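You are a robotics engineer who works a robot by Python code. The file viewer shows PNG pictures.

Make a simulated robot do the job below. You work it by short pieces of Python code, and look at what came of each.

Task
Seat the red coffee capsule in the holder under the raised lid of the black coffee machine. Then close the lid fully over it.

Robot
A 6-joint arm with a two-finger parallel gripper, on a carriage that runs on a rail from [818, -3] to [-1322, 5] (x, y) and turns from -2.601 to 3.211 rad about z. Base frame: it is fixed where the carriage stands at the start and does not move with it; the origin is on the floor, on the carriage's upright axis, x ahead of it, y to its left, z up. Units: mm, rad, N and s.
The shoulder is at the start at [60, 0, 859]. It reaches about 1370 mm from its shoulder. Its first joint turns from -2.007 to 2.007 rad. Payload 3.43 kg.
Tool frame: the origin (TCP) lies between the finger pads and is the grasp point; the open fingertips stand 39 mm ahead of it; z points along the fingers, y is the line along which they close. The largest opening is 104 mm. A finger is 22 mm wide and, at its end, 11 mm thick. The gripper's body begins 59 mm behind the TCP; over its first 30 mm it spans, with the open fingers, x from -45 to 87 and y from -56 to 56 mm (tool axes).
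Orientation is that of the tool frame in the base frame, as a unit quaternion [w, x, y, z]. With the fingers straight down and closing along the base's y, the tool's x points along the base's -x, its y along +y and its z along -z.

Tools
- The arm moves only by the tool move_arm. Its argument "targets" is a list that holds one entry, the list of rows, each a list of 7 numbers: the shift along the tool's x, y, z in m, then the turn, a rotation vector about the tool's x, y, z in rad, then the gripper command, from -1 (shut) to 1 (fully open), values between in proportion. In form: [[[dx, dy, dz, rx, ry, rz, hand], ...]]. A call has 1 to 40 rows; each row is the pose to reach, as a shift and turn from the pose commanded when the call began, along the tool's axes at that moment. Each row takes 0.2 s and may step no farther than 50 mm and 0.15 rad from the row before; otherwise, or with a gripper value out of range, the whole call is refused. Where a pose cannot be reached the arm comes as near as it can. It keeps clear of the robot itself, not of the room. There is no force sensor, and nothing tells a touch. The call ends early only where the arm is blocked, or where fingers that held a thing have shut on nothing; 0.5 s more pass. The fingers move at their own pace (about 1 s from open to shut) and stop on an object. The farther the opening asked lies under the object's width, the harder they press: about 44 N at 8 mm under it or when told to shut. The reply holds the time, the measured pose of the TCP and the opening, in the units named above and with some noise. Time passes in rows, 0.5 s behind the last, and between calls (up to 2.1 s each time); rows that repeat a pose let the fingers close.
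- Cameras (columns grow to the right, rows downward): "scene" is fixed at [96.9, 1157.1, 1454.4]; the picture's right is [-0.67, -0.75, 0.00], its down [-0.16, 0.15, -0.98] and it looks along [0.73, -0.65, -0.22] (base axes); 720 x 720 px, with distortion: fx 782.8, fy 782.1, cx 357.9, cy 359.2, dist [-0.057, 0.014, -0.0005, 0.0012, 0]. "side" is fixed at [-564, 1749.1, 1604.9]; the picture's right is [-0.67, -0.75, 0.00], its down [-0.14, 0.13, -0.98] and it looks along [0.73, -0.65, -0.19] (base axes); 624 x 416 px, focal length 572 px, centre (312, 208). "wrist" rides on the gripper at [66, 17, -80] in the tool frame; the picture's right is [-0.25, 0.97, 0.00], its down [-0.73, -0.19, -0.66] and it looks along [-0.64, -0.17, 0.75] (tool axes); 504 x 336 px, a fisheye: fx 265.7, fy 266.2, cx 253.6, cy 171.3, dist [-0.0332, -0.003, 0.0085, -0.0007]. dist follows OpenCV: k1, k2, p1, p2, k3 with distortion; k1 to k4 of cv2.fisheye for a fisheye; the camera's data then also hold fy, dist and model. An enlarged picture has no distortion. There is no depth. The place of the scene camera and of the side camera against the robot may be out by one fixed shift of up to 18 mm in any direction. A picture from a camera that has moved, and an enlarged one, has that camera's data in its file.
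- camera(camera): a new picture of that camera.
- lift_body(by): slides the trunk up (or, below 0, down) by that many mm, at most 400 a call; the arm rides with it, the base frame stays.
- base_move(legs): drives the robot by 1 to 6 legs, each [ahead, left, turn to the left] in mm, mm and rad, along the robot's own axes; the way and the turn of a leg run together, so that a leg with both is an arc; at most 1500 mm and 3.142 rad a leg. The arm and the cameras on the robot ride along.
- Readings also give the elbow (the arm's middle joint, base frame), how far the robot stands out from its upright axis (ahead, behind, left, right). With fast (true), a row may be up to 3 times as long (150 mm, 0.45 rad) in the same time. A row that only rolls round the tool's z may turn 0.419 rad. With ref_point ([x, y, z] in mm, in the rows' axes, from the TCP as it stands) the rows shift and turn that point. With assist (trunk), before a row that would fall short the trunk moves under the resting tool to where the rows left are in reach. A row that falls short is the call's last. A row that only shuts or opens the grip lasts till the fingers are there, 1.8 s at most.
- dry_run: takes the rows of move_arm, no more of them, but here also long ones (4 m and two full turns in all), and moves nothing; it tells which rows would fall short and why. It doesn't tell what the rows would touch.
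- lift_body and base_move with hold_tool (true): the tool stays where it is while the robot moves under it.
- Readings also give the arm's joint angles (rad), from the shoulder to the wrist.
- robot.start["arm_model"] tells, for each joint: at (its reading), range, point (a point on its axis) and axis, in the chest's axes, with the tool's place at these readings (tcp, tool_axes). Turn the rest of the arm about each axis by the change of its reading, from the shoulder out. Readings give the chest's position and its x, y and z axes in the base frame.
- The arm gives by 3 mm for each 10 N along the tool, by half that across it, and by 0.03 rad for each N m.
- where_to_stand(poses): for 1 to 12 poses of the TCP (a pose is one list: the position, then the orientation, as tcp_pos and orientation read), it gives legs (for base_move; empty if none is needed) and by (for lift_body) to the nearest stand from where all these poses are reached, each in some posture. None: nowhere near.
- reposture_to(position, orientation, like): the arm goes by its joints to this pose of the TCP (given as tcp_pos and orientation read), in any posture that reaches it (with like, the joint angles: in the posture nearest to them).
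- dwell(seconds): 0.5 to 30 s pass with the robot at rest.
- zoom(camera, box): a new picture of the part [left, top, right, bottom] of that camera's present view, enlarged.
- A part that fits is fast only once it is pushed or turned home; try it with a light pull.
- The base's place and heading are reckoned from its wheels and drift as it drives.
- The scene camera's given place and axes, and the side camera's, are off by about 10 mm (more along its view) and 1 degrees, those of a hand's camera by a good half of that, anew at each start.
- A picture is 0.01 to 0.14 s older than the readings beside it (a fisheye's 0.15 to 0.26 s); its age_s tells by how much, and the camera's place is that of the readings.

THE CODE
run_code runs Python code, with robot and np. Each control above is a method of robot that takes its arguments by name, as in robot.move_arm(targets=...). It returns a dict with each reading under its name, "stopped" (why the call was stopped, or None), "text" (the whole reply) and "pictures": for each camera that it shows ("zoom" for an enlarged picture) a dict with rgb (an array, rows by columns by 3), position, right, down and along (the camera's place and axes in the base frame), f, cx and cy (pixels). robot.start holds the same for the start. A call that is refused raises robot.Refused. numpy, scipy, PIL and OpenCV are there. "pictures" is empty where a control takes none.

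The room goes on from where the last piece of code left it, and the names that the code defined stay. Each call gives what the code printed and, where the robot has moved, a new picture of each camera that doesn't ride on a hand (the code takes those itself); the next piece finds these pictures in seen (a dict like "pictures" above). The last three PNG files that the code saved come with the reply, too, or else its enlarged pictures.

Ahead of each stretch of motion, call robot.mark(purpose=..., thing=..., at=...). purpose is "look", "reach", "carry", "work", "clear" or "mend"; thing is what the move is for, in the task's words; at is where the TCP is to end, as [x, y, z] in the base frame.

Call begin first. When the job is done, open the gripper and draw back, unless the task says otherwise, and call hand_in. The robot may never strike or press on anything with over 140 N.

Request:
begin()

```text
The code runs in /workdir/runs/start0.
time: 0.0
tcp_pos: [805.0, -97.6, 1383.6]
orientation: [0.001, 0.0, 1.0, -0.001]
grip_width: 104.0
joint angles: [0.129, 0.387, 0.0, 1.025, 0.0, 1.73, -0.129]
elbow: [361.2, -38.4, 1478.9]
trunk travel left (down, up): [-474.0, 516.0]
robot x, y, heading: [2.8, -3.5, -0.0]
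stands out: [1049.0, 1552.0, 400.0, 247.0]
chest position: [0.1, 0.3, 858.2]
chest axes: [[1.0, 0.0, 0.0], [0.0, 1.0, 0.0], [0.0, 0.0, 1.0]]
at 0 s; pictures: scene, side
```

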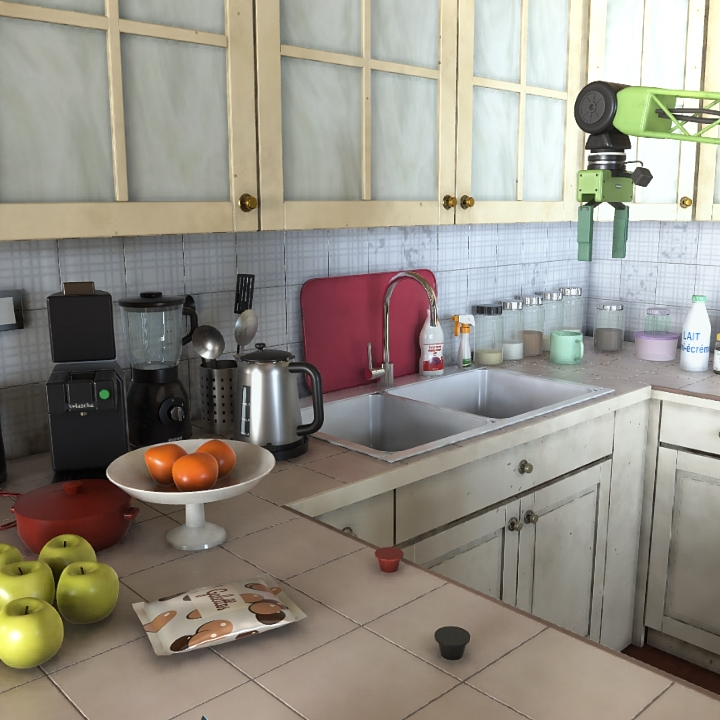

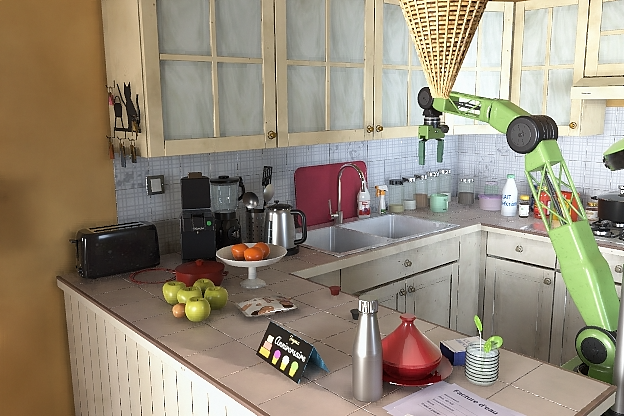

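```python
print(robot.start.keys())
for k,v in robot.start.items():
    if k!='pictures': print(k,v)
for c,p in robot.start['pictures'].items():
    print(c,{k:v for k,v in p.items() if k!='rgb'})
z1=robot.zoom(camera='scene',box=[20,270,200,490])
z2=robot.zoom(camera='side',box=[160,160,264,270])
z3=robot.zoom(camera='scene',box=[350,520,490,680])
print(z1['text'])
```

```text
dict_keys(['stopped', 'text', 'time', 'tcp_pos', 'orientation', 'grip_width', 'joint angles', 'elbow', 'trunk travel left (down, up)', 'robot x, y, heading', 'stands out', 'chest position', 'chest axes', 'pictures', 'arm_model'])
stopped None
text time: 0.0
tcp_pos: [805.0, -97.6, 1383.6]
orientation: [0.001, 0.0, 1.0, -0.001]
grip_width: 104.0
joint angles: [0.129, 0.387, 0.0, 1.025, 0.0, 1.73, -0.129]
elbow: [361.2, -38.4, 1478.9]
trunk travel left (down, up): [-474.0, 516.0]
robot x, y, heading: [2.8, -3.5, -0.0]
stands out: [1049.0, 1552.0, 400.0, 247.0]
chest position: [0.1, 0.3, 858.2]
chest axes: [[1.0, 0.0, 0.0], [0.0, 1.0, 0.0], [0.0, 0.0, 1.0]]
time 0.0
tcp_pos [805.0, -97.6, 1383.6]
orientation [0.001, 0.0, 1.0, -0.001]
grip_width 104.0
joint angles [0.129, 0.387, 0.0, 1.025, 0.0, 1.73, -0.129]
elbow [361.2, -38.4, 1478.9]
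trunk travel left (down, up) [-474.0, 516.0]
robot x, y, heading [2.8, -3.5, -0.0]
stands out [1049.0, 1552.0, 400.0, 247.0]
chest position [0.1, 0.3, 858.2]
chest axes [[1.0, 0.0, 0.0], [0.0, 1.0, 0.0], [0.0, 0.0, 1.0]]
arm_model {'at': [0.12933, 0.38799, 0.0, 1.02451, 0.0, 1.72927, -0.12933], 'range': [[-1.95477, 1.95477], [-0.31416, 2.70526], [0.0, 0.0], [0.03491, 2.56563], [-2.86234, 2.86234], [-2.00713, 2.00713], [-3.00197, 3.00197]], 'point': [[60.0, 0.0, -100.0], [60.0, 0.0, 0.0], [137.6, -10.1, 191.6], [361.4, -39.2, 621.2], [498.3, -57.0, 690.2], [804.6, -96.8, 739.6], [804.6, -96.8, 669.6]], 'axis': [[0.0, 0.0, -1.0], [0.129, 0.9916, 0.0], [0.0, 0.0, 0.0], [0.129, 0.9916, 0.0], [0.9792, -0.1273, 0.1578], [0.129, 0.9916, -0.0001], [0.0, -0.0001, -1.0]], 'slides': [False, False, False, False, False, False, False], 'tcp': [804.6, -96.8, 525.1], 'tool_axes': [[-1.0, 0.0, 0.0], [0.0, 1.0, -0.0001], [0.0, -0.0001, -1.0]]}
scene {'position': array([  96.9, 1157.1, 1454.4]), 'right': array([-0.6664, -0.7456,  0.    ]), 'down': array([-0.1631,  0.1457, -0.9758]), 'along': array([ 0.7276, -0.6502, -0.2187]), 'f': 782.8, 'cx': 357.9, 'cy': 359.2, 'fy': 782.1, 'dist': array([-0.057 ,  0.014 , -0.0005,  0.0012,  0.    ]), 'model': 'radial', 'age_s': 0.102}
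wrist {'position': array([ 738.7,  -79.6, 1463.8]), 'right': array([0.2534, 0.9674, 0.002 ]), 'down': array([ 0.7285, -0.1922,  0.6575]), 'along': array([ 0.6364, -0.1651, -0.7535]), 'f': 265.7, 'cx': 253.6, 'cy': 171.3, 'fy': 266.2, 'dist': array([-0.0332, -0.003 ,  0.0085, -0.0007]), 'model': 'fisheye', 'age_s': 0.238}
side {'position': array([-564. , 1749.1, 1604.9]), 'right': array([-0.6658, -0.7461,  0.    ]), 'down': array([-0.1442,  0.1287, -0.9811]), 'along': array([ 0.7321, -0.6533, -0.1933]), 'f': 571.5, 'cx': 312.0, 'cy': 208.0, 'age_s': 0.087}
3.23 times; it has an f, cx and cy of its own
at 0 s; pictures: 002_zoom.png, 003_zoom.png, 004_zoom.png
```

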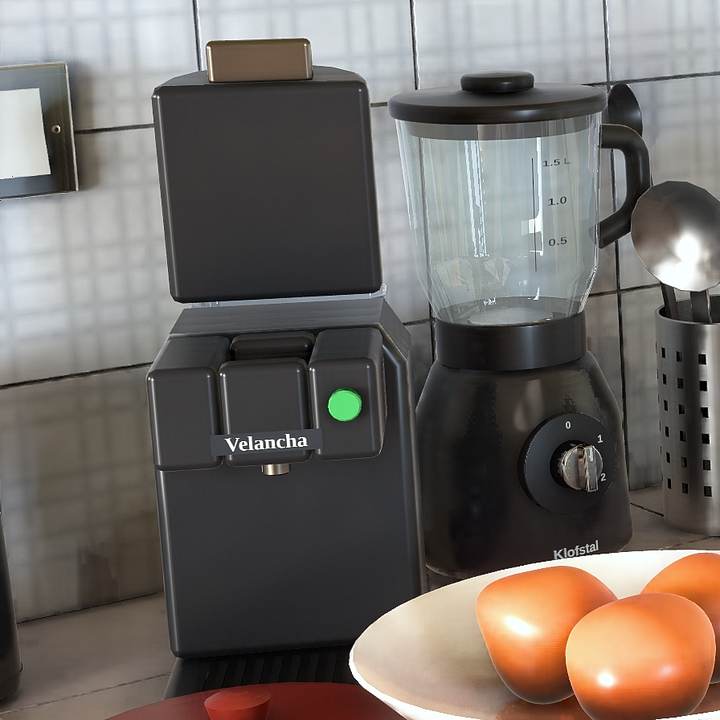

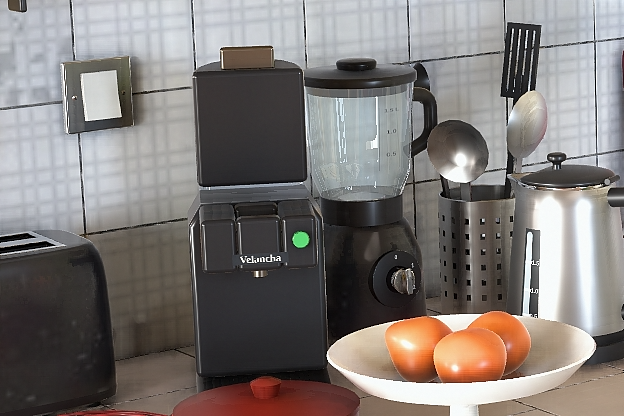

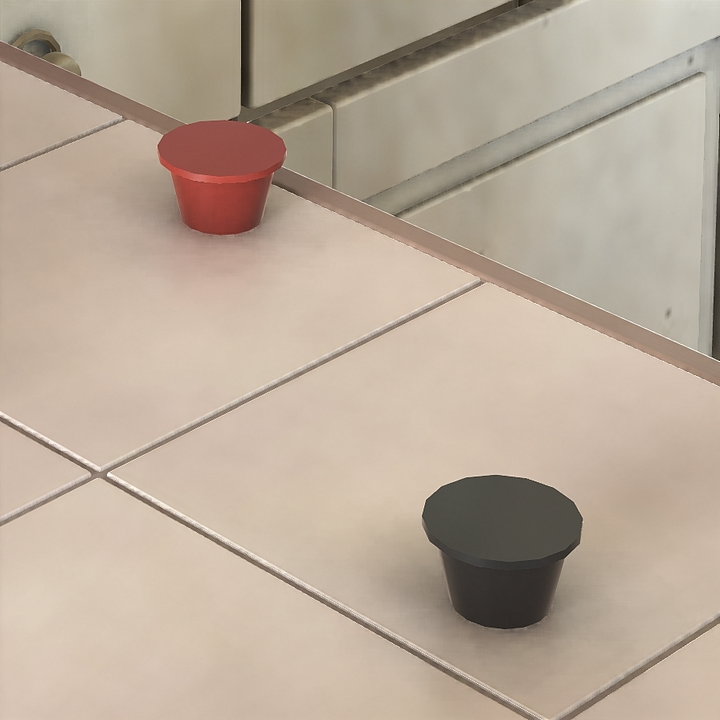

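```python
import cv2
from PIL import Image
from scipy.spatial.transform import Rotation as Rot
def ray(p,u,v):
    fx=p['f']; fy=p.get('fy',fx)
    K=np.array([[fx,0,p['cx']],[0,fy,p['cy']],[0,0,1.]])
    pt=np.array([[[u,v]]],float)
    m=p.get('model')
    if m=='fisheye': x,y=cv2.fisheye.undistortPoints(pt,K,np.array(p['dist'],float))[0,0]
    elif m=='radial': x,y=cv2.undistortPoints(pt,K,np.array(p['dist'],float))[0,0]
    else: x,y=(u-p['cx'])/fx,(v-p['cy'])/fy
    d=np.array(p['right'])*x+np.array(p['down'])*y+np.array(p['along'])
    return np.array(p['position'],float),d/np.linalg.norm(d)
def proj(p,X):
    X=np.atleast_2d(np.array(X,float))-np.array(p['position'])
    c=np.stack([X@p['right'],X@p['down'],X@p['along']],1)
    fx=p['f']; fy=p.get('fy',fx)
    K=np.array([[fx,0,p['cx']],[0,fy,p['cy']],[0,0,1.]])
    m=p.get('model')
    if m=='fisheye': return cv2.fisheye.projectPoints(c[None],np.zeros(3),np.zeros(3),K,np.array(p['dist'],float))[0][0]
    return cv2.projectPoints(c,np.zeros(3),np.zeros(3),K,np.array(p['dist'],float) if m=='radial' else None)[0][:,0]
def tri(*rays):
    A=np.zeros((3,3));b=np.zeros(3)
    for o,d in rays:
        M=np.eye(3)-np.outer(d,d);A+=M;b+=M@o
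    X=np.linalg.solve(A,b)
    return X,[float(np.linalg.norm(np.cross(X-o,d))) for o,d in rays]
def onz(r,z):
    o,d=r; return o+d*(z-o[2])/d[2]
def meta(p): return {k:v for k,v in p.items() if k!='rgb'}
def save(p,name,s=1):
    im=Image.fromarray(p['rgb'] if isinstance(p,dict) else p)
    if s!=1: im=im.resize((int(im.width*s),int(im.height*s)),Image.LANCZOS)
    im.save(name)
Z1=z1['pictures']['zoom'];Z2=z2['pictures']['zoom'];Z3=z3['pictures']['zoom']
print(meta(Z1),meta(Z2),meta(Z3))
np.set_printoptions(precision=1,suppress=True)
for n,a,b in [('button',(345,405),(301,240)),('tab TL',(207,41),(220,48)),('tab TR',(309,39),(273,46)),('spout',(276,470),(260,274)),('lid BL',(172,301),(199,186)),('lid BR',(382,292),(307,181)),('potknob',(238,700),(265,383)),('blender knob',(497,78),(356,62)),('body BL',(173,655),(198,375))]:
    print(n,*tri(ray(Z1,*a),ray(Z2,*b)))
w=robot.camera(camera='wrist')['pictures']['wrist']; W0=w
save(w,'w0.png',2)
Z4=robot.zoom(camera='side',box=[295,270,399,339])['pictures']['zoom']; save(Z4,'z4.png')
```

```text
{'position': array([  96.9, 1157.1, 1454.4]), 'right': array([-0.6664, -0.7456,  0.    ]), 'down': array([-0.1631,  0.1457, -0.9758]), 'along': array([ 0.7276, -0.6502, -0.2187]), 'f': 2526.6, 'cx': 1168.4, 'cy': 291.4, 'age_s': 0.102} {'position': array([-564. , 1749.1, 1604.9]), 'right': array([-0.6658, -0.7461,  0.    ]), 'down': array([-0.1442,  0.1287, -0.9811]), 'along': array([ 0.7321, -0.6533, -0.1933]), 'f': 2161.2, 'cx': 690.2, 'cy': 181.5, 'age_s': 0.087} {'position': array([  96.9, 1157.1, 1454.4]), 'right': array([-0.6664, -0.7456,  0.    ]), 'down': array([-0.1631,  0.1457, -0.9758]), 'along': array([ 0.7276, -0.6502, -0.2187]), 'f': 3450.0, 'cx': 84.0, 'cy': -711.3, 'age_s': 0.102}
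button [1150.4  707.  1159.9] [0.5580010643650858, 0.5580010643652116]
tab TL [1321.2  688.4 1313.6] [8.973587913439907, 8.973587913440092]
tab TR [1271.9  658.1 1317.2] [9.57531564951507, 9.575315649515412]
spout [1212.8  715.6 1117.5] [0.440403809496192, 0.4404038094963727]
lid BL [1314.9  719.9 1185. ] [4.190241777707082, 4.190241777707076]
lid BR [1217.   656.8 1196.3] [4.059468265439762, 4.059468265440016]
potknob [1101.5  781.8 1050.7] [3.9884896934225993, 3.988489693422632]
blender knob [1275.9  560.2 1290.4] [10.948290882970227, 10.948290882970475]
body BL [1305.7  736.9 1003.3] [1.9682685212475388, 1.968268521247207]
at 0 s; pictures: w0.png, z4.png
```

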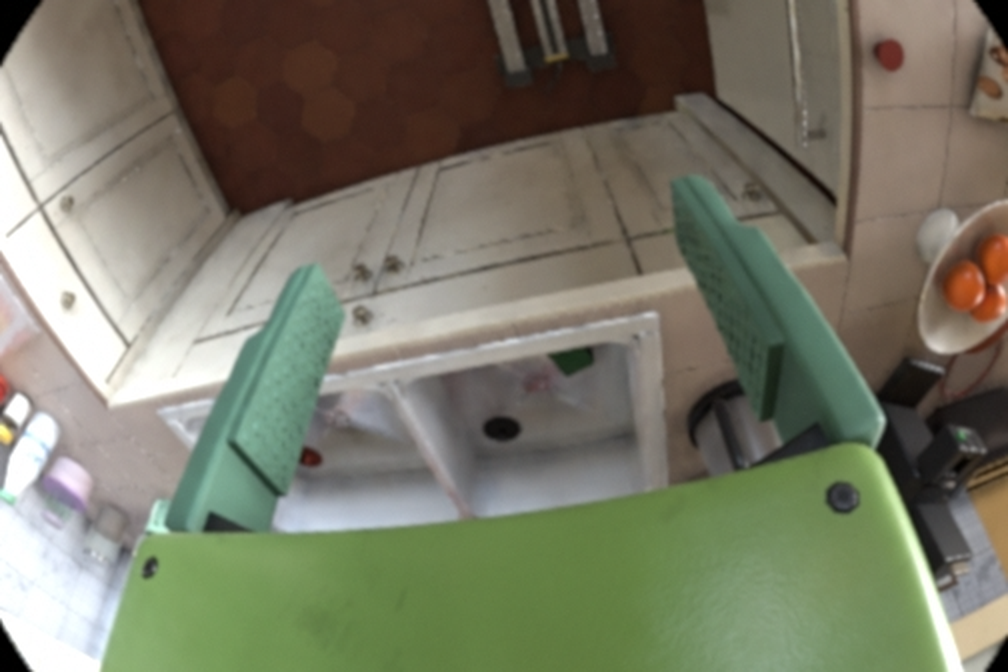

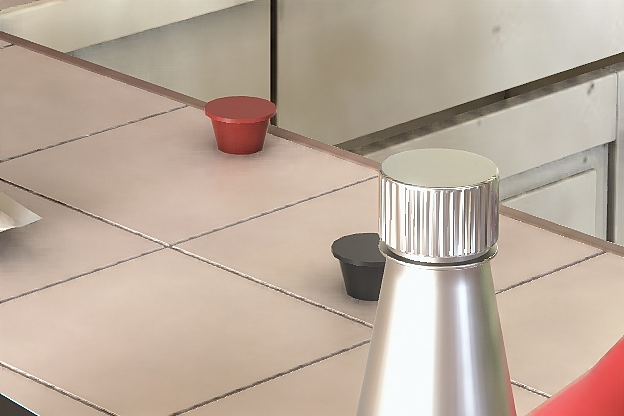

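```python
Z5=robot.zoom(camera='wrist',box=[410,0,500,60])['pictures']['zoom']; save(Z5,'z5.png',2)
Z6=robot.zoom(camera='wrist',box=[420,170,504,310])['pictures']['zoom']; save(Z6,'z6.png',2)
Z7=robot.zoom(camera='scene',box=[550,150,670,270])['pictures']['zoom']; save(Z7,'z7.png')
print(meta(Z5),meta(Z6),Z5['rgb'].shape)
print(tri(ray(Z3,222,148),ray(Z4,241,108),ray(W0,444.5,27)))
print(tri(ray(Z3,222,148),ray(W0,444.5,27)))
print(tri(ray(Z1,345,405),ray(Z2,301,240),ray(W0,481,217)))
```

```text
{'position': array([ 738.7,  -79.6, 1463.8]), 'right': array([0.3, 1. , 0. ]), 'down': array([ 0.7, -0.2,  0.7]), 'along': array([ 0.6, -0.2, -0.8]), 'f': 310.9, 'cx': -163.0, 'cy': 666.6, 'age_s': 0.238} {'position': array([ 738.7,  -79.6, 1463.8]), 'right': array([0.3, 1. , 0. ]), 'down': array([ 0.7, -0.2,  0.7]), 'along': array([ 0.6, -0.2, -0.8]), 'f': 487.8, 'cx': -359.5, 'cy': 14.9, 'age_s': 0.238} (504, 504, 3)
(array([882.1, 366.4, 904.2]), [19.308366117687235, 18.071804308058635, 2.5213616815273467])
(array([889.1, 377.3, 893.6]), [6.55455423579154, 6.554554235791681])
(array([1459.4,  547.9, 1079.2]), [26.245189577214834, 24.803214670502715, 6.497344651014903])
at 0 s; pictures: z5.png, z6.png, z7.png
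```

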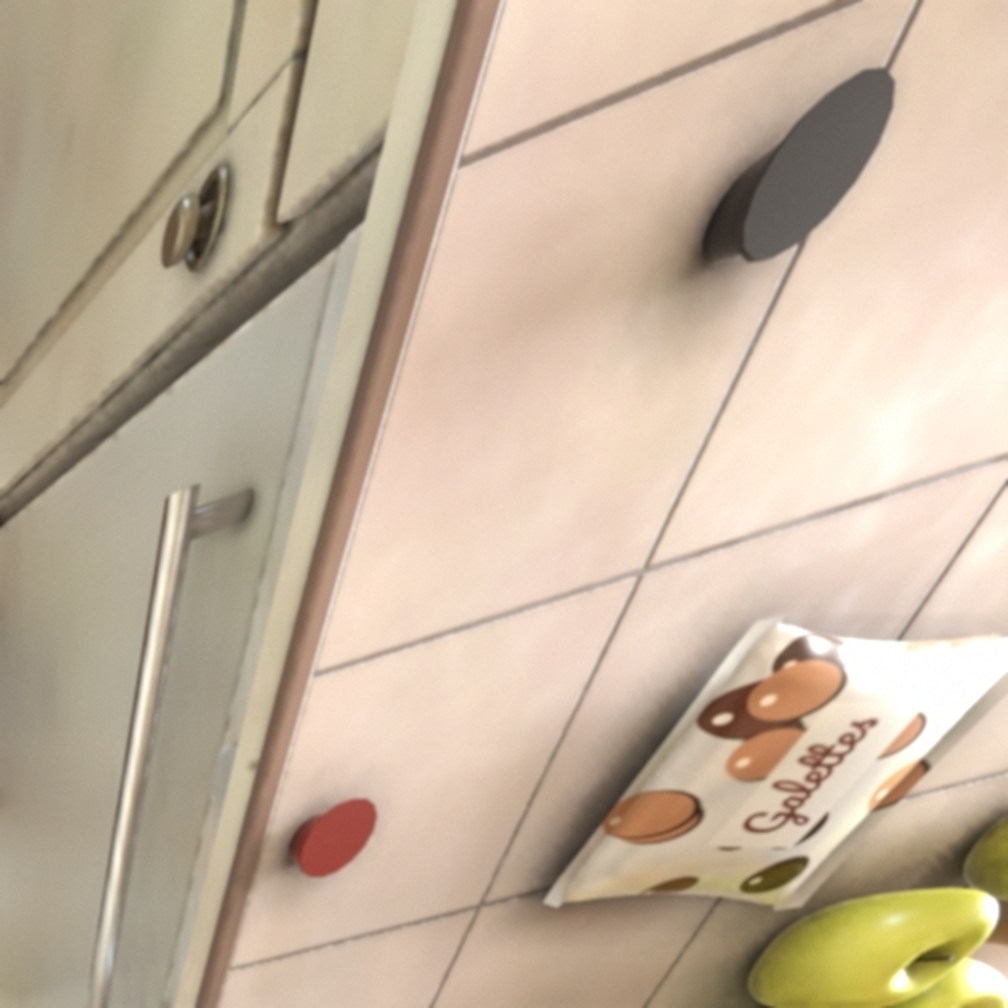

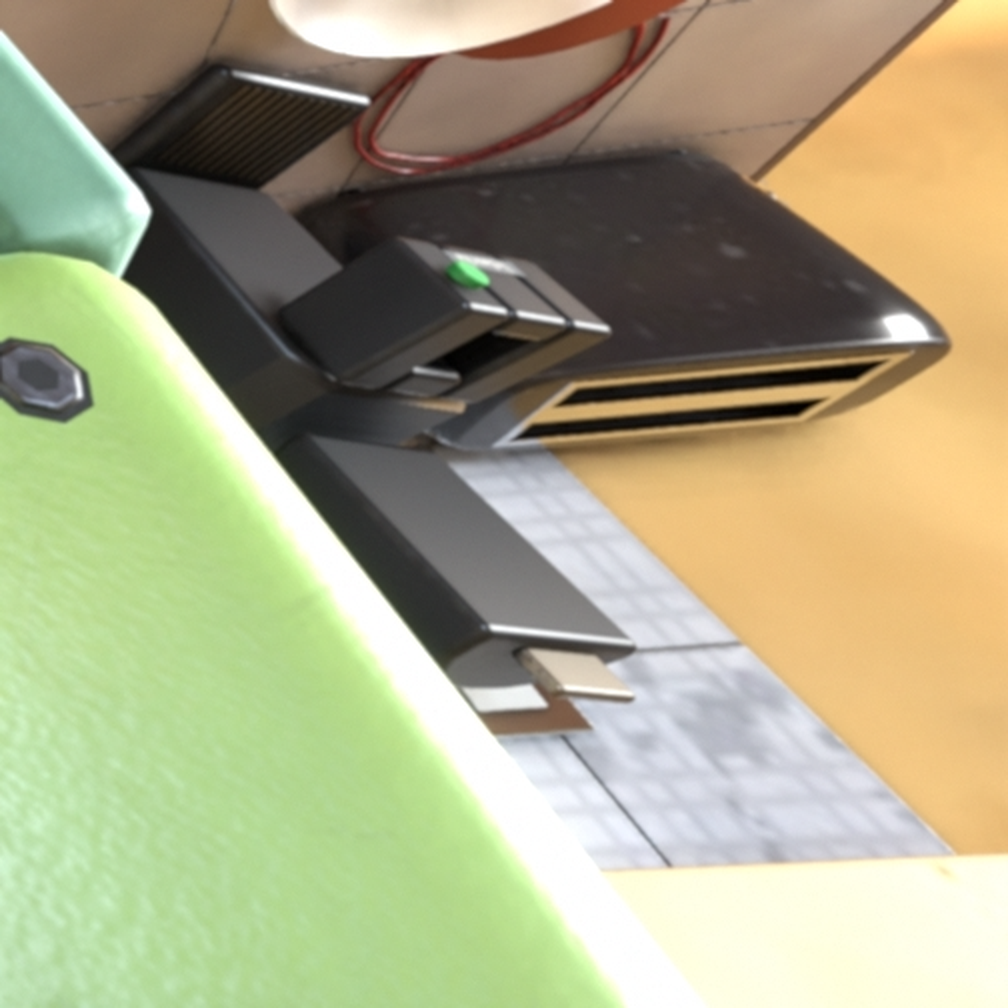

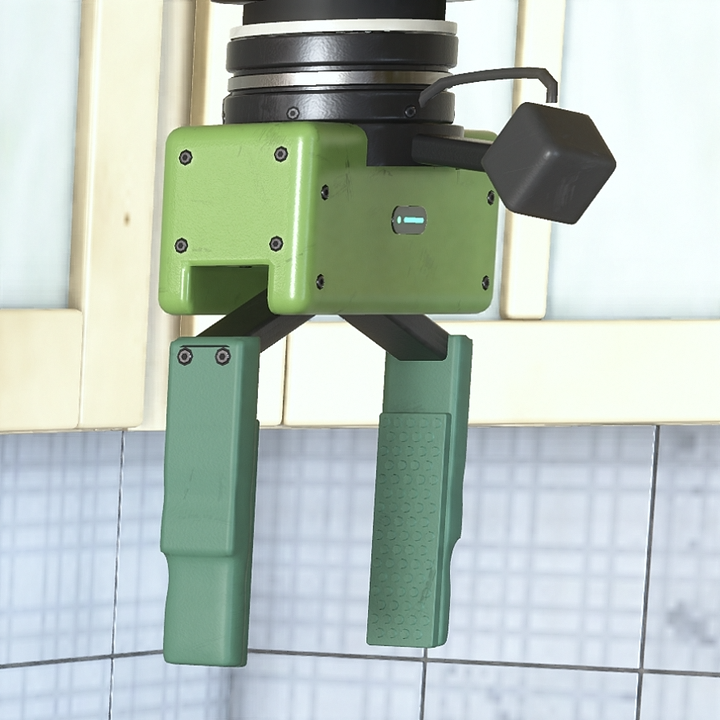

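```python
Z8=robot.zoom(camera='side',box=[380,105,484,174])['pictures']['zoom']; save(Z8,'z8.png',2)
Z9=robot.zoom(camera='scene',box=[30,330,150,450])['pictures']['zoom']; save(Z9,'z9.png',1.5)
Z10=robot.zoom(camera='wrist',box=[110,60,410,260])['pictures']['zoom']; save(Z10,'z10.png',2)
T=np.array(robot.start['tcp_pos'])
pts=[T+[sx*11,sy*52,-39] for sy in(1,-1) for sx in (1,-1)]
print(proj(Z7,pts),proj(Z8,pts)*2,proj(Z10,pts)*2)
```

```text
[[311.8 603.2]
 [380.6 607.9]
 [496.9 584.4]
 [564.5 588.6]] [[474.5 701.8]
 [529.2 707.7]
 [667.6 677.8]
 [722.1 683.3]] [[758.1 391.7]
 [757.6 276.6]
 [243.1 505.3]
 [189.9 416.3]]
at 0 s; pictures: z8.png, z9.png, z10.png
```

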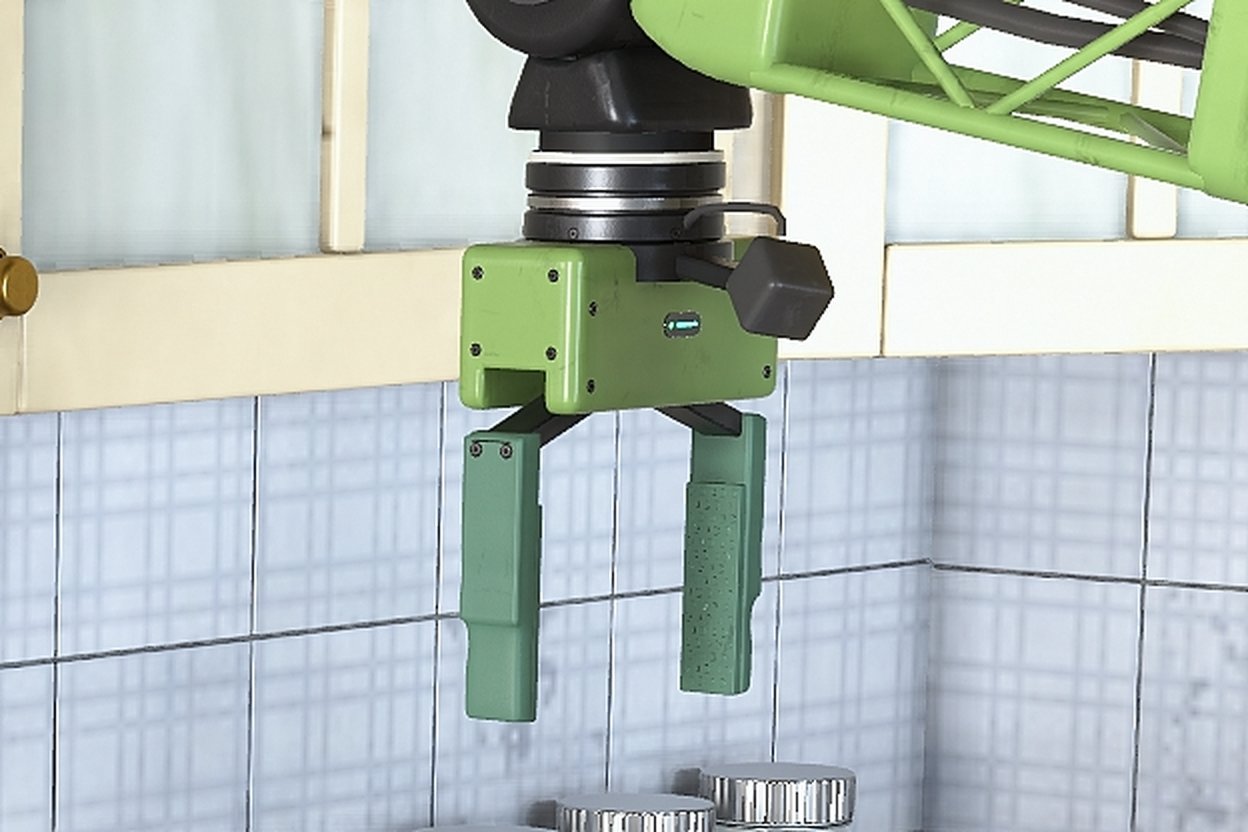

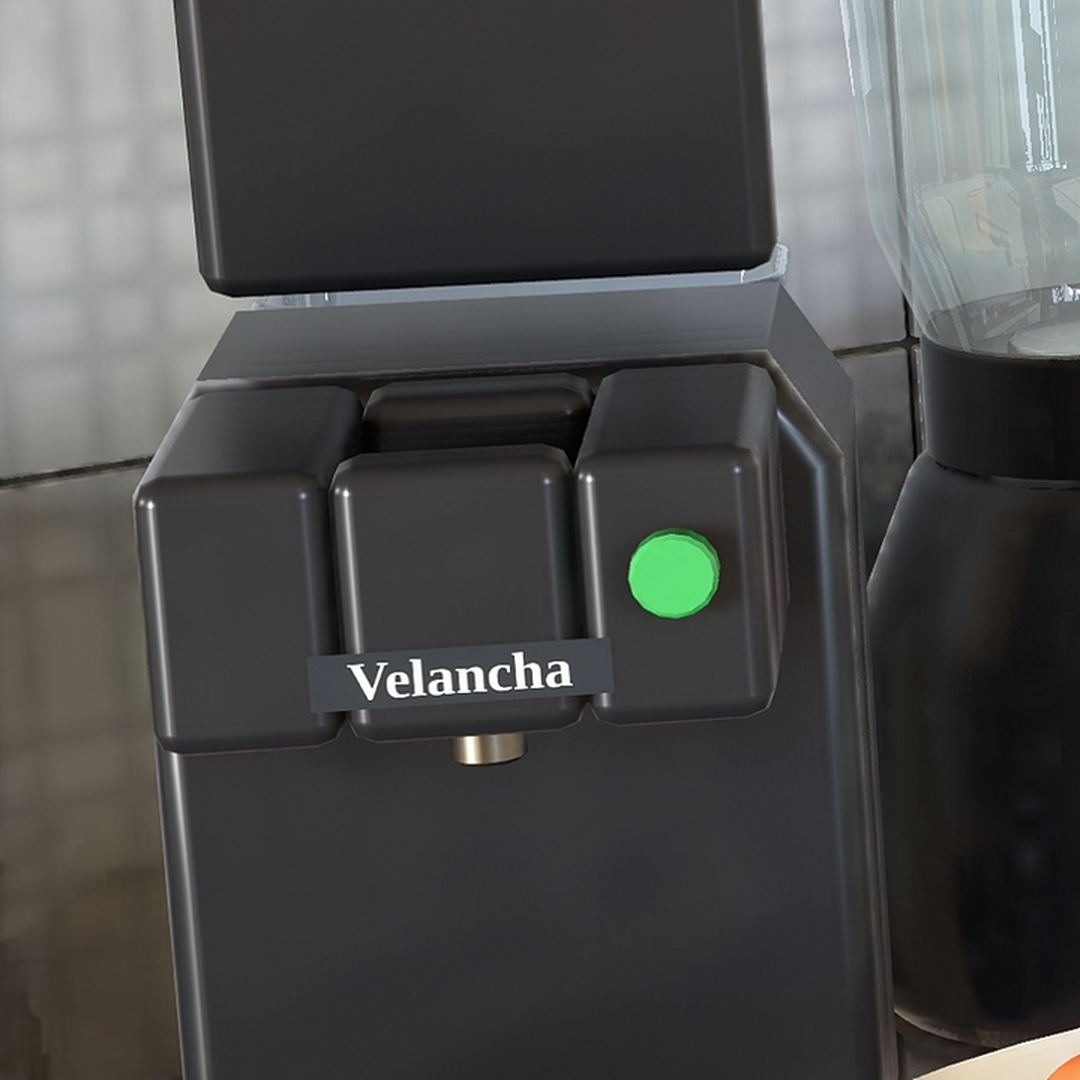

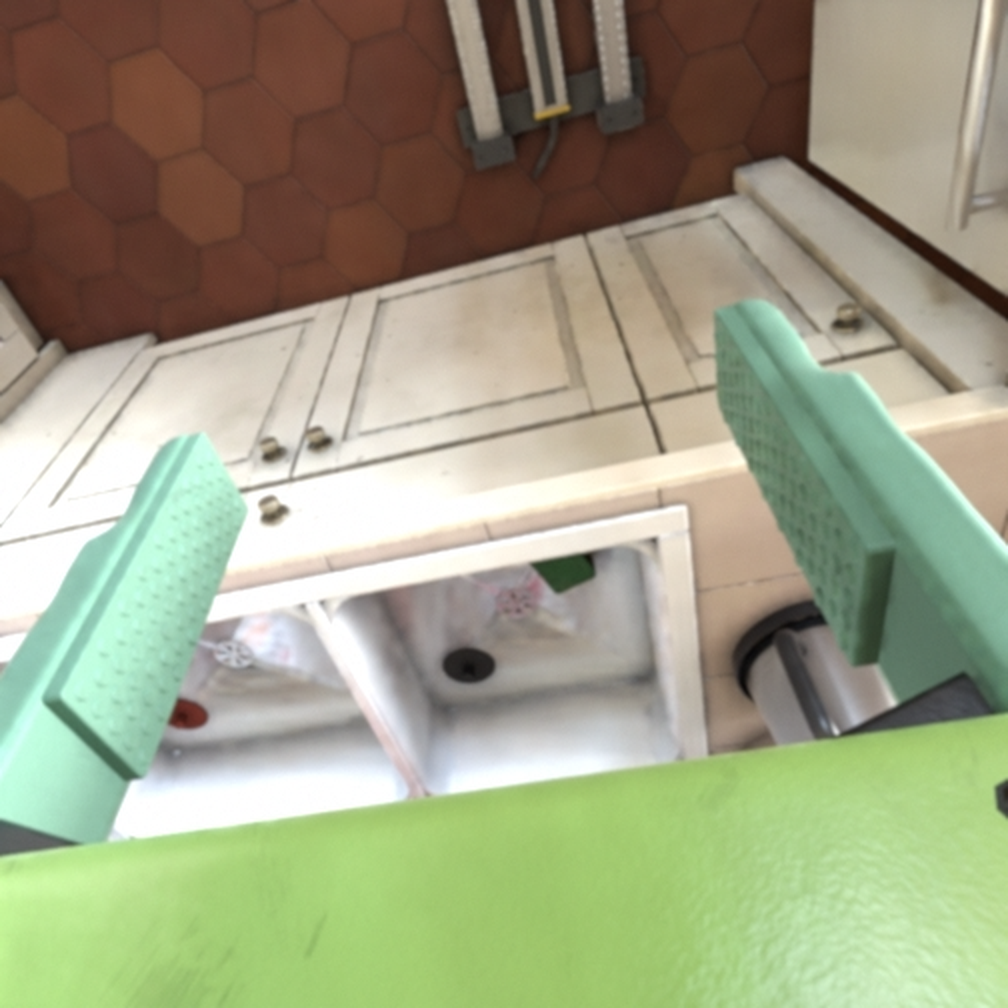

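```python
from scipy.optimize import least_squares
def q2R(q): return Rot.from_quat([q[1],q[2],q[3],q[0]]).as_matrix()
def R2q(R):
    x,y,z,w=Rot.from_matrix(R).as_quat(); return [w,x,y,z]
def axes(p):
    M=np.stack([p['right'],p['down'],p['along']],1); U,S,Vt=np.linalg.svd(M); return U@Vt
CAL={'scene':np.zeros(6),'side':np.zeros(6),'wrist':np.zeros(6),'shift':np.zeros(3)}
def cname(p):
    if np.allclose(p['position'],[96.9,1157.1,1454.4],atol=30): return 'scene'
    if np.allclose(p['position'],[-564,1749.1,1604.9],atol=30): return 'side'
    return 'wrist'
def cor(p,cal=None):
    cal=cal or CAL; n=cname(p); e=cal[n]; M=axes(p)
    q=dict(p); q['position']=np.array(p['position'])+M@e[:3]+(cal['shift'] if n!='wrist' else 0)
    M2=M@Rot.from_rotvec(e[3:]).as_matrix()
    q['right'],q['down'],q['along']=M2.T
    return q
OBS=[] # (name, pic, u, v, sigma px)
KNOWN={}
def ob(n,p,u,v,s=1,sig=2.):
    o,d=ray(p,u/s,v/s); OBS.append((n,meta(p),axes(p).T@d,max(sig/p['f'],0.0005)))
R0=q2R(robot.start['orientation'])
for n,l in {'f+-':[-11,52,39],'f++':[11,52,39],'f--':[-11,-52,39],'f-+':[11,-52,39]}.items(): KNOWN[n]=T+R0@np.array(l)
ob('f--',Z7,367,644,sig=3);ob('f-+',Z7,435,647,sig=3);ob('f++',Z7,247,665,sig=4)
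ob('f--',Z8,681,691,2);ob('f-+',Z8,738,695,2);ob('f++',Z8,536,720,2)
ob('f++',Z10,716,310,2,3);ob('f+-',Z10,720,410,2,6);ob('f--',Z10,247,510,2,3);ob('f-+',Z10,204,433,2,3)
ob('red',Z3,222,148);ob('red',Z4,241,108);ob('red',Z5,337,837,2,.7)
ob('black',Z3,502,518);ob('black',Z5,816,167,2,.7)
ob('tA',Z3,103,473);ob('tA',Z4,171,246);ob('tA',Z5,645,568,2,.7)
ob('tB',Z3,482,281);ob('tB',Z5,315,675,2,.7)
ob('tC',Z3,125,120);ob('tC',Z4,190,106);ob('tC',Z5,230,968,2,.7)
ob('button',Z9,673,575,1.5);ob('button',Z2,301,240);ob('button',Z6,468,272,2,1)
ob('tabL',Z1,208,42);ob('tabL',Z2,221,48);ob('tabL',Z6,633,696,2,1)
ob('tabR',Z1,308,40);ob('tabR',Z2,272,47);ob('tabR',Z6,558,688,2,1)
ob('lidL',Z1,155,91,1,3);ob('lidL',Z2,193,73);ob('lidL',Z6,634,648,2,1)
ob('lidR',Z1,364,85,1,3);ob('lidR',Z2,301,71);ob('lidR',Z6,487,629,2,1)
ob('headL',Z9,138,490,1.5,4);ob('headL',Z6,609,329,2,1)
ob('headR',Z9,752,458,1.5,4);ob('headR',Z6,471,305,2,1)
S0=robot.start['pictures']['scene'];D0=robot.start['pictures']['side']
ob('k1',S0,527,467,1,1);ob('k1',D0,409,263,1,1);ob('k1',Z10,271,505,2,2)
ob('k2',S0,516,525,1,1);ob('k2',D0,403,293,1,1);ob('k2',Z10,316,434,2,2)
ob('k3',S0,532,518,1,1);ob('k3',D0,412,290,1,1);ob('k3',Z10,269,444,2,2)
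ob('sinkc',S0,391,462,1,1);ob('sinkc',Z10,686,506,2,2)
def solve(verbose=True):
    global CAL,PTS
    names=sorted({o[0] for o in OBS}-set(KNOWN))
    X0=[]
    for n in names:
        X0.append(tri(*[(cor(p)['position'],axes(cor(p))@d) for m,p,d,s in OBS if m==n])[0])
    def un(x): return {'scene':x[0:6],'side':x[6:12],'wrist':x[12:18],'shift':x[18:21]},dict(zip(names,x[21:].reshape(-1,3)))
    pre=[(n,cname(p),np.array(p['position']),axes(p),d,s) for n,p,d,s in OBS]
    def res(x):
        cal,P=un(x);P={**P,**KNOWN};r=[]
        RR={c:Rot.from_rotvec(cal[c][3:]).as_matrix() for c in('scene','side','wrist')}
        for n,c,pos,M,d,s in pre:
            v=(M@RR[c]).T@(P[n]-(pos+M@cal[c][:3]+(cal['shift'] if c!='wrist' else 0))); v/=np.linalg.norm(v)
            r+=list((v-d)/s)
        sg=np.array([7,7,14,.012,.012,.012])
        r+=list(cal['scene']/sg)+list(cal['side']/sg)+list(cal['wrist']/(sg*.6))+list(cal['shift']/9)
        tz=[P[n][2] for n in P if n[0]=='t' and n[1].isupper()]
        r+=list((np.array(tz)-np.mean(tz))/0.5)
        return np.array(r)
    x0=np.concatenate([CAL['scene'],CAL['side'],CAL['wrist'],CAL['shift'],np.ravel(X0)])
    s=least_squares(res,x0,x_scale='jac',loss='soft_l1',f_scale=2)
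    CAL,PTS=un(s.x)
    C=np.linalg.inv(s.jac.T@s.jac); sd=np.sqrt(np.diag(C))
    if verbose:
        for c in('scene','side','wrist'): print(c,CAL[c][:3],np.degrees(CAL[c][3:]).round(2).tolist())
        print(CAL['shift'])
        r=res(s.x)
        for i,n in enumerate(names): print(n,PTS[n],sd[21+3*i:24+3*i],[round(float(np.linalg.norm(r[3*j:3*j+3])),1) for j,o in enumerate(OBS) if o[0]==n])
        for n in KNOWN: print(n,[round(float(np.linalg.norm(r[3*j:3*j+3])),1) for j,o in enumerate(OBS) if o[0]==n])
solve()
```

```text
scene [3.2 3.3 5.5] [1.12, 1.07, 0.43]
side [ 1.1 -1.5 -0. ] [0.22, -0.31, 0.33]
wrist [  2.2  -0.3 -12.6] [0.27, 0.1, -0.26]
[-3.5 -6.5 -3.4]
black [652.1 471.5 922.7] [3.9 4.9 4. ] [0.1, 0.2]
button [1438.5  538.  1097.3] [6.1 5.3 4.9] [0.1, 0.4, 0.1]
headL [1495.3  625.7 1119.8] [6.8 6.  5.4] [0.4, 0.6]
headR [1436.2  520.1 1120.1] [6.1 5.3 4.9] [0.1, 0.2]
k1 [1180.1 -444.3  785.1] [8.1 9.8 7. ] [0.3, 0.5, 0.4]
k2 [1184.1 -412.9  635.6] [8.3 9.8 8.3] [0.1, 0.3, 0.1]
k3 [1183.  -481.6  634.9] [ 8.8 10.9  8.6] [0.1, 0.2, 0.0]
lidL [1604.6  567.  1265.9] [7.1 5.8 5.4] [0.4, 0.3, 0.2]
lidR [1546.1  463.1 1265. ] [6.5 5.1 4.9] [0.1, 0.3, 0.2]
red [867.1 364.8 923. ] [3.5 4.  3.8] [0.2, 0.3, 0.6]
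sinkc [1207.2   17.8  901.6] [5.8 4.8 5. ] [0.3, 0.5]
tA [775.4 507.2 897.9] [3.9 4.7 4. ] [0.2, 0.2, 0.2]
tB [775.8 335.1 897.9] [3.2 4.1 3.9] [0.2, 0.6]
tC [945.4 335.8 897.8] [3.7 4.  3.9] [0.5, 0.6, 0.3]
tabL [1592.9  537.2 1293. ] [6.9 5.6 5.2] [0.1, 0.0, 0.1]
tabR [1566.7  486.9 1292.3] [6.6 5.3 5. ] [0.2, 0.2, 0.1]
f+- [0.2]
f++ [1.0, 1.1, 0.2]
f-- [0.2, 0.4, 0.7]
f-+ [0.3, 0.8, 0.3]
at 0 s; pictures: none, as the robot has not moved
```

```python
def cray(p,u,v,s=1): return ray(cor(p),u/s,v/s)
def onplane(r,P,n):
    o,d=r; return o+d*((P-o)@n)/(d@n)
o,d1=cray(Z6,602,870,2);_,d2=cray(Z6,1005,853,2);n=np.cross(d1,d2)
for uv in [(10,240),(130,235),(258,231),(450,224)]: print('cab',onplane(cray(S0,*uv),o,n))
hl,hr=PTS['headL'],PTS['headR']
a=(hl-hr)+(PTS['lidL']-PTS['lidR']);a[2]=0;a/=np.linalg.norm(a); b=np.array([a[1],-a[0],0]); O=(hl+hr)/2
print(a.round(3).tolist(),b.round(3).tolist(),O)
def loc(X): X=np.array(X)-O; return np.array([X@b,X@a,X[2]])
for k in PTS:
    if k[:3] in('lid','tab','hea','but'): print(k,loc(PTS[k]))
# right side plane of the machine as seen by the wrist camera
for nme,uv in dict(lid_in_bot=(303,433),lid_out_bot=(275,457),lid_in_top=(487,629),lid_out_top=(447,672),head_top_back=(372,392),head_bot_back=(282,315),head_bot_front=(400,238)).items():
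    print(nme,loc(onplane(cray(Z6,*uv,2),O-60*a,a)))
for nme,uv in dict(holeFR=(497,332),holeBR=(415,369)).items():
    print(nme,loc(onplane(cray(Z6,*uv,2),O-20*a,a)))
for nme,uv in dict(holeFL=(352,455),holeFR=(552,444),holeBL=(370,402),holeBR=(585,392),backblk=(480,378)).items():
    print(nme,loc(onz(cray(Z9,*uv,1.5),O[2]+2)))
Z11=robot.zoom(camera='wrist',box=[452,205,500,253])['pictures']['zoom']; save(Z11,'z11.png',2)
Z12=robot.zoom(camera='wrist',box=[448,245,500,300])['pictures']['zoom']; save(Z12,'z12.png',2)
Z13=robot.zoom(camera='scene',box=[25,215,145,335])['pictures']['zoom']; save(Z13,'z13.png',1.4)
```

```text
cab [1452.5  680.6 1385.9]
cab [1453.8  459.9 1385.9]
cab [1483.9  146.4 1382.7]
cab [1487.1 -487.7 1382.9]
[0.489, 0.872, 0.0] [0.872, -0.489, 0.0] [1465.8  572.9 1120. ]
button [ -6.6 -43.8 -22.7]
headL [-0.  60.5 -0.2]
headR [  0.  -60.5   0.2]
lidL [123.9  62.8 145.9]
lidR [123.8 -56.4 145. ]
tabL [128.4  31.1 173. ]
tabR [130.1 -25.6 172.4]
lid_in_bot [132.7 -60.   19.8]
lid_out_bot [158.8 -60.   24.9]
lid_in_top [122.  -60.  146.3]
lid_out_top [157.1 -60.  159. ]
head_top_back [ 79.9 -60.   17. ]
head_bot_back [ 90.3 -60.  -48.5]
head_bot_front [  0.2 -60.  -51.4]
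holeFR [ 16.4 -20.    3.6]
holeBR [ 67.7 -20.    1.1]
holeFL [14.8 20.4  2. ]
holeFR [ 15.1 -19.4   2. ]
holeBL [67.7 22.7  2. ]
holeBR [ 66.5 -21.8   2. ]
backblk [87.3  2.   2. ]
at 0 s; pictures: z11.png, z12.png, z13.png
```

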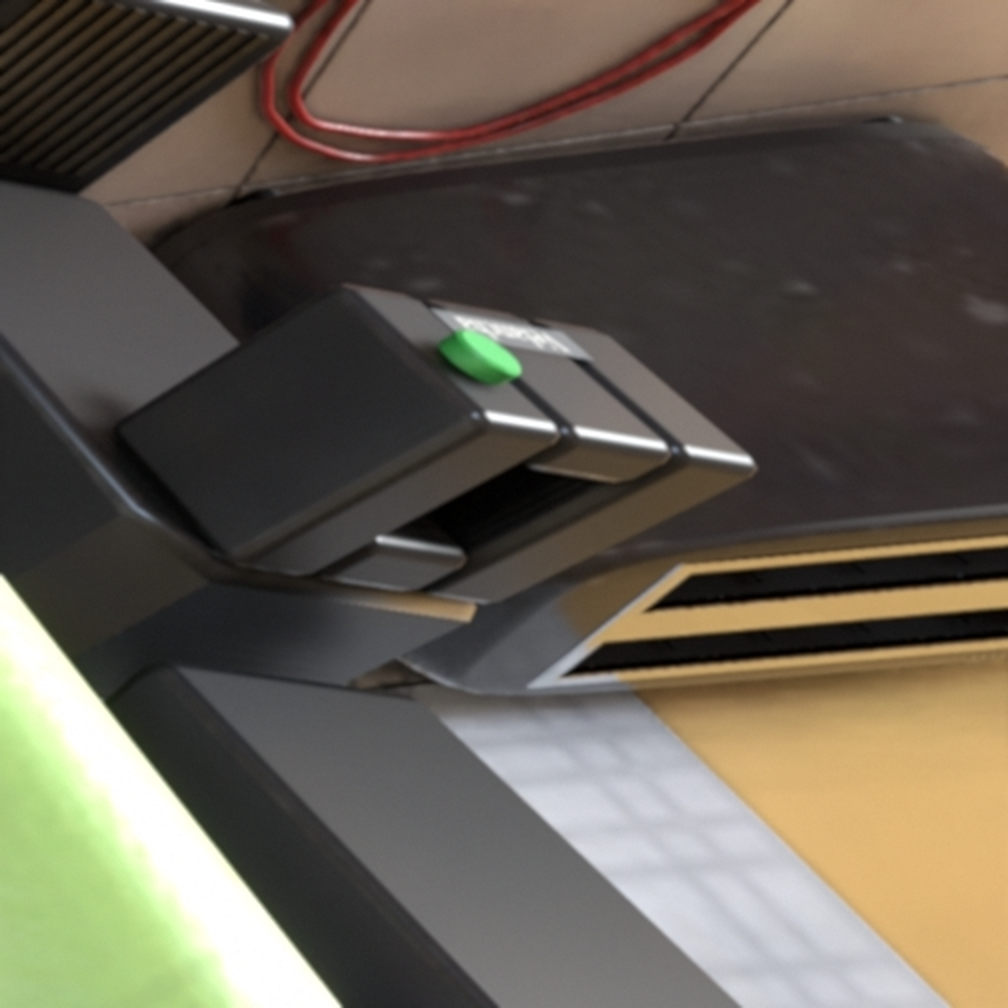

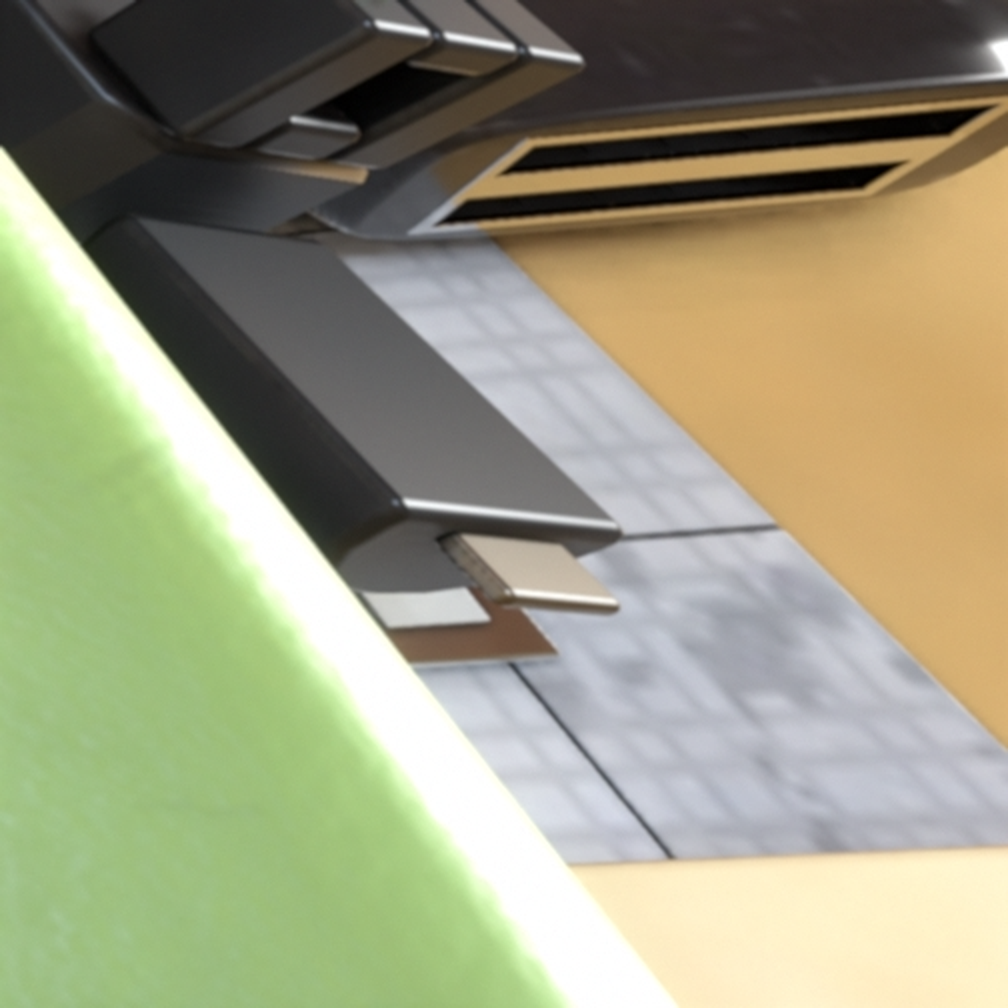

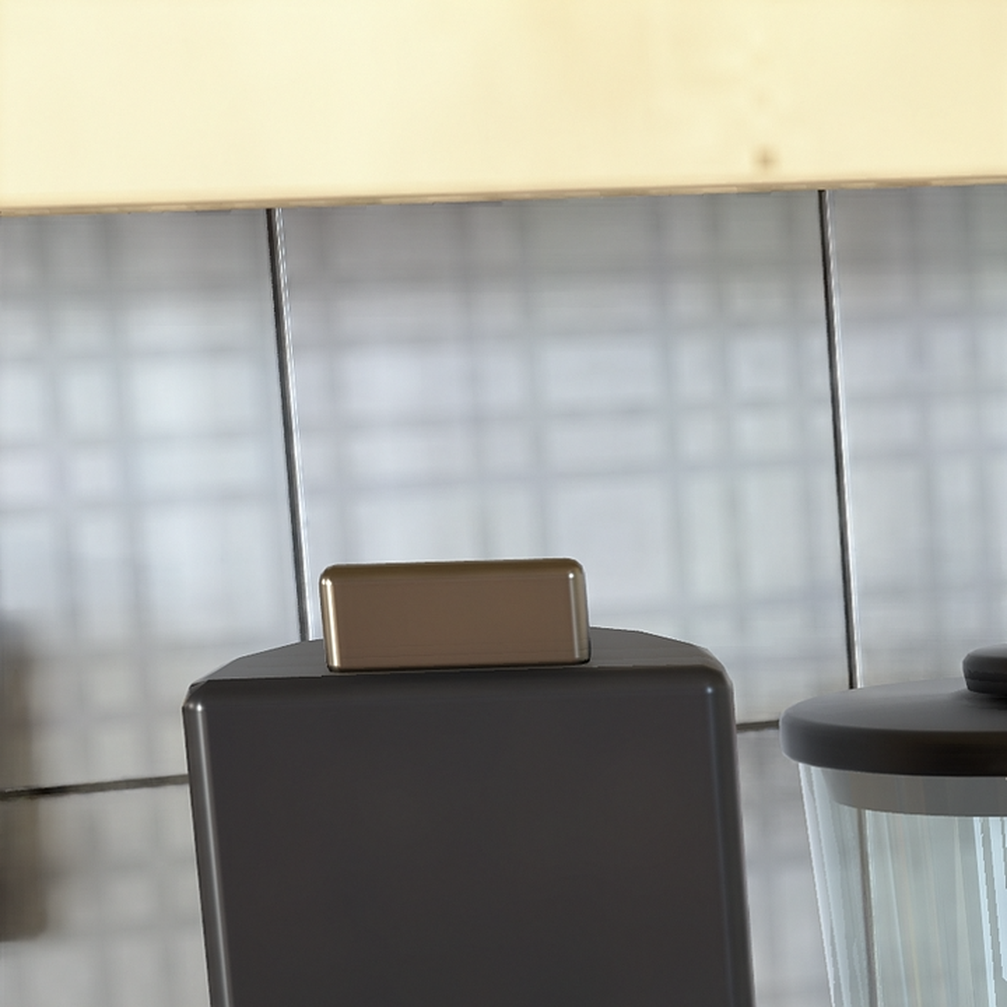

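```python
from scipy.spatial.transform import Slerp
from scipy.interpolate import CubicSpline
def toolR(yaw,pitch):
    y,p=np.radians([yaw,pitch]); z=np.array([np.cos(y)*np.cos(p),np.sin(y)*np.cos(p),-np.sin(p)]); yy=np.array([-np.sin(y),np.cos(y),0]); return np.stack([np.cross(yy,z),yy,z],1)
CMD=[np.array([804.8,-97.,1383.4]),toolR(0,90),104.]
def rows_of(poses):
    P,R,_=CMD
    return [[*map(float,R.T@(p-P)/1000),*map(float,Rot.from_matrix(R.T@r).as_rotvec()),float(np.clip(w/52-1,-1,1))] for p,r,w in poses]
def path(wps,step=42,astep=.12,nmin=2):
    W=[tuple(CMD)]+list(wps)
    d=[max(np.linalg.norm(B[0]-A[0])/step,Rot.from_matrix(A[1].T@B[1]).magnitude()/astep,1e-3) for A,B in zip(W,W[1:])]
    s=np.r_[0,np.cumsum(d)]
    cs=CubicSpline(s,[w[0] for w in W],bc_type='natural'); sl=Slerp(s,Rot.from_matrix([w[1] for w in W]))
    n=max(int(np.ceil(s[-1]))+2,nmin)
    v=np.minimum(1,np.minimum(np.arange(n)+1,n-np.arange(n))/3.); t=np.clip(np.cumsum(v)/v.sum()*s[-1],0,s[-1])
    return [(cs(u),sl(u).as_matrix(),float(np.interp(u,s,[w[2] for w in W]))) for u in t]
def go(poses):
    global LAST
    LAST=robot.move_arm(targets=[rows_of(poses)])
    CMD[:]=[np.array(poses[-1][0]),poses[-1][1],poses[-1][2]]
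    print(LAST['text'],'\nstopped',LAST['stopped'],'err',np.array(LAST['tcp_pos'])-CMD[0],np.degrees(Rot.from_matrix(CMD[1].T@q2R(LAST['orientation'])).as_rotvec()))
def dry(poses): print(robot.dry_run(targets=[rows_of(poses)])['text'])
C=PTS['red']; vn=np.r_[(C-cor(Z3)['position'])[:2],0]; vn/=np.linalg.norm(vn)
f=lambda u,v:onplane(cray(Z3,u,v),C,vn)
print('rim',np.linalg.norm(f(157.5,150)-f(286.5,150)),'body top',np.linalg.norm(f(170,172)-f(273,172)),'bottom',np.linalg.norm(f(182,217)-f(262,217)),f(222,217))
print('bowl foot',onz(cray(S0,196,537),899),'kettle',onz(cray(S0,273,447),899),'pot',onz(cray(S0,75,535),899))
print('blender knob',tri(cray(Z1,497,78),cray(Z2,356,62)),'kettle knob',tri(cray(S0,260,346),cray(Z2,556,157)),'orange',tri(cray(Z1,640,600),cray(Z2,470,331)))
yawM=np.degrees(np.arctan2(b[1],b[0])); print(yawM)
def W(bb,aa,zz): return O+bb*b+aa*a+np.array([0,0,zz])
Rp=toolR(yawM,43);Rl=toolR(yawM,10)
poses=[[*(W(42,0,8)-40*Rp[:,2]),*R2q(Rp)],[*(W(42,0,60)-40*Rp[:,2]),*R2q(Rp)],[*(W(133,0,167)-40*Rl[:,2]),*R2q(Rl)],[*(W(-18,0,18)-40*Rl[:,2]),*R2q(Rl)]]
print(robot.where_to_stand(poses=[[float(x) for x in p] for p in poses])['text'])
Rg=toolR(25,43)
pre=path([(C-125*Rg[:,2],Rg,64)]);print(len(pre));dry(pre)
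```

```text
rim 44.07186225595947 body top 35.23790611486798 bottom 27.44595365360464 [867.  364.7 897.7]
bowl foot [1165.   520.3  899. ] kettle [1467.7  133.4  899. ] pot [1309.5  667.2  899. ]
blender knob (array([1693.9,  295.5, 1243.7]), [0.6004744707438346, 0.6004744707442705]) kettle knob (array([1466. ,  162.4, 1137. ]), [1.1840611192411712, 1.184061119241369]) orange (array([1136. ,  531. , 1052.5]), [0.4968979841699233, 0.49689798417009956])
-29.30150725214777
legs: [[814.3, -2.9, 0.0], [0.0, 0.0, -0.262]]
by: 100.0
16
would fall short: row 10, 11, 12, 13, 14, 15, 16 (row 10: the arm would meet the robot's body; short by 11.0 mm and 0.017 rad; no clear posture reaches the last pose from here; with assist the robot looks for a place from which the rows are in reach)
at 0 s; pictures: scene, side
```

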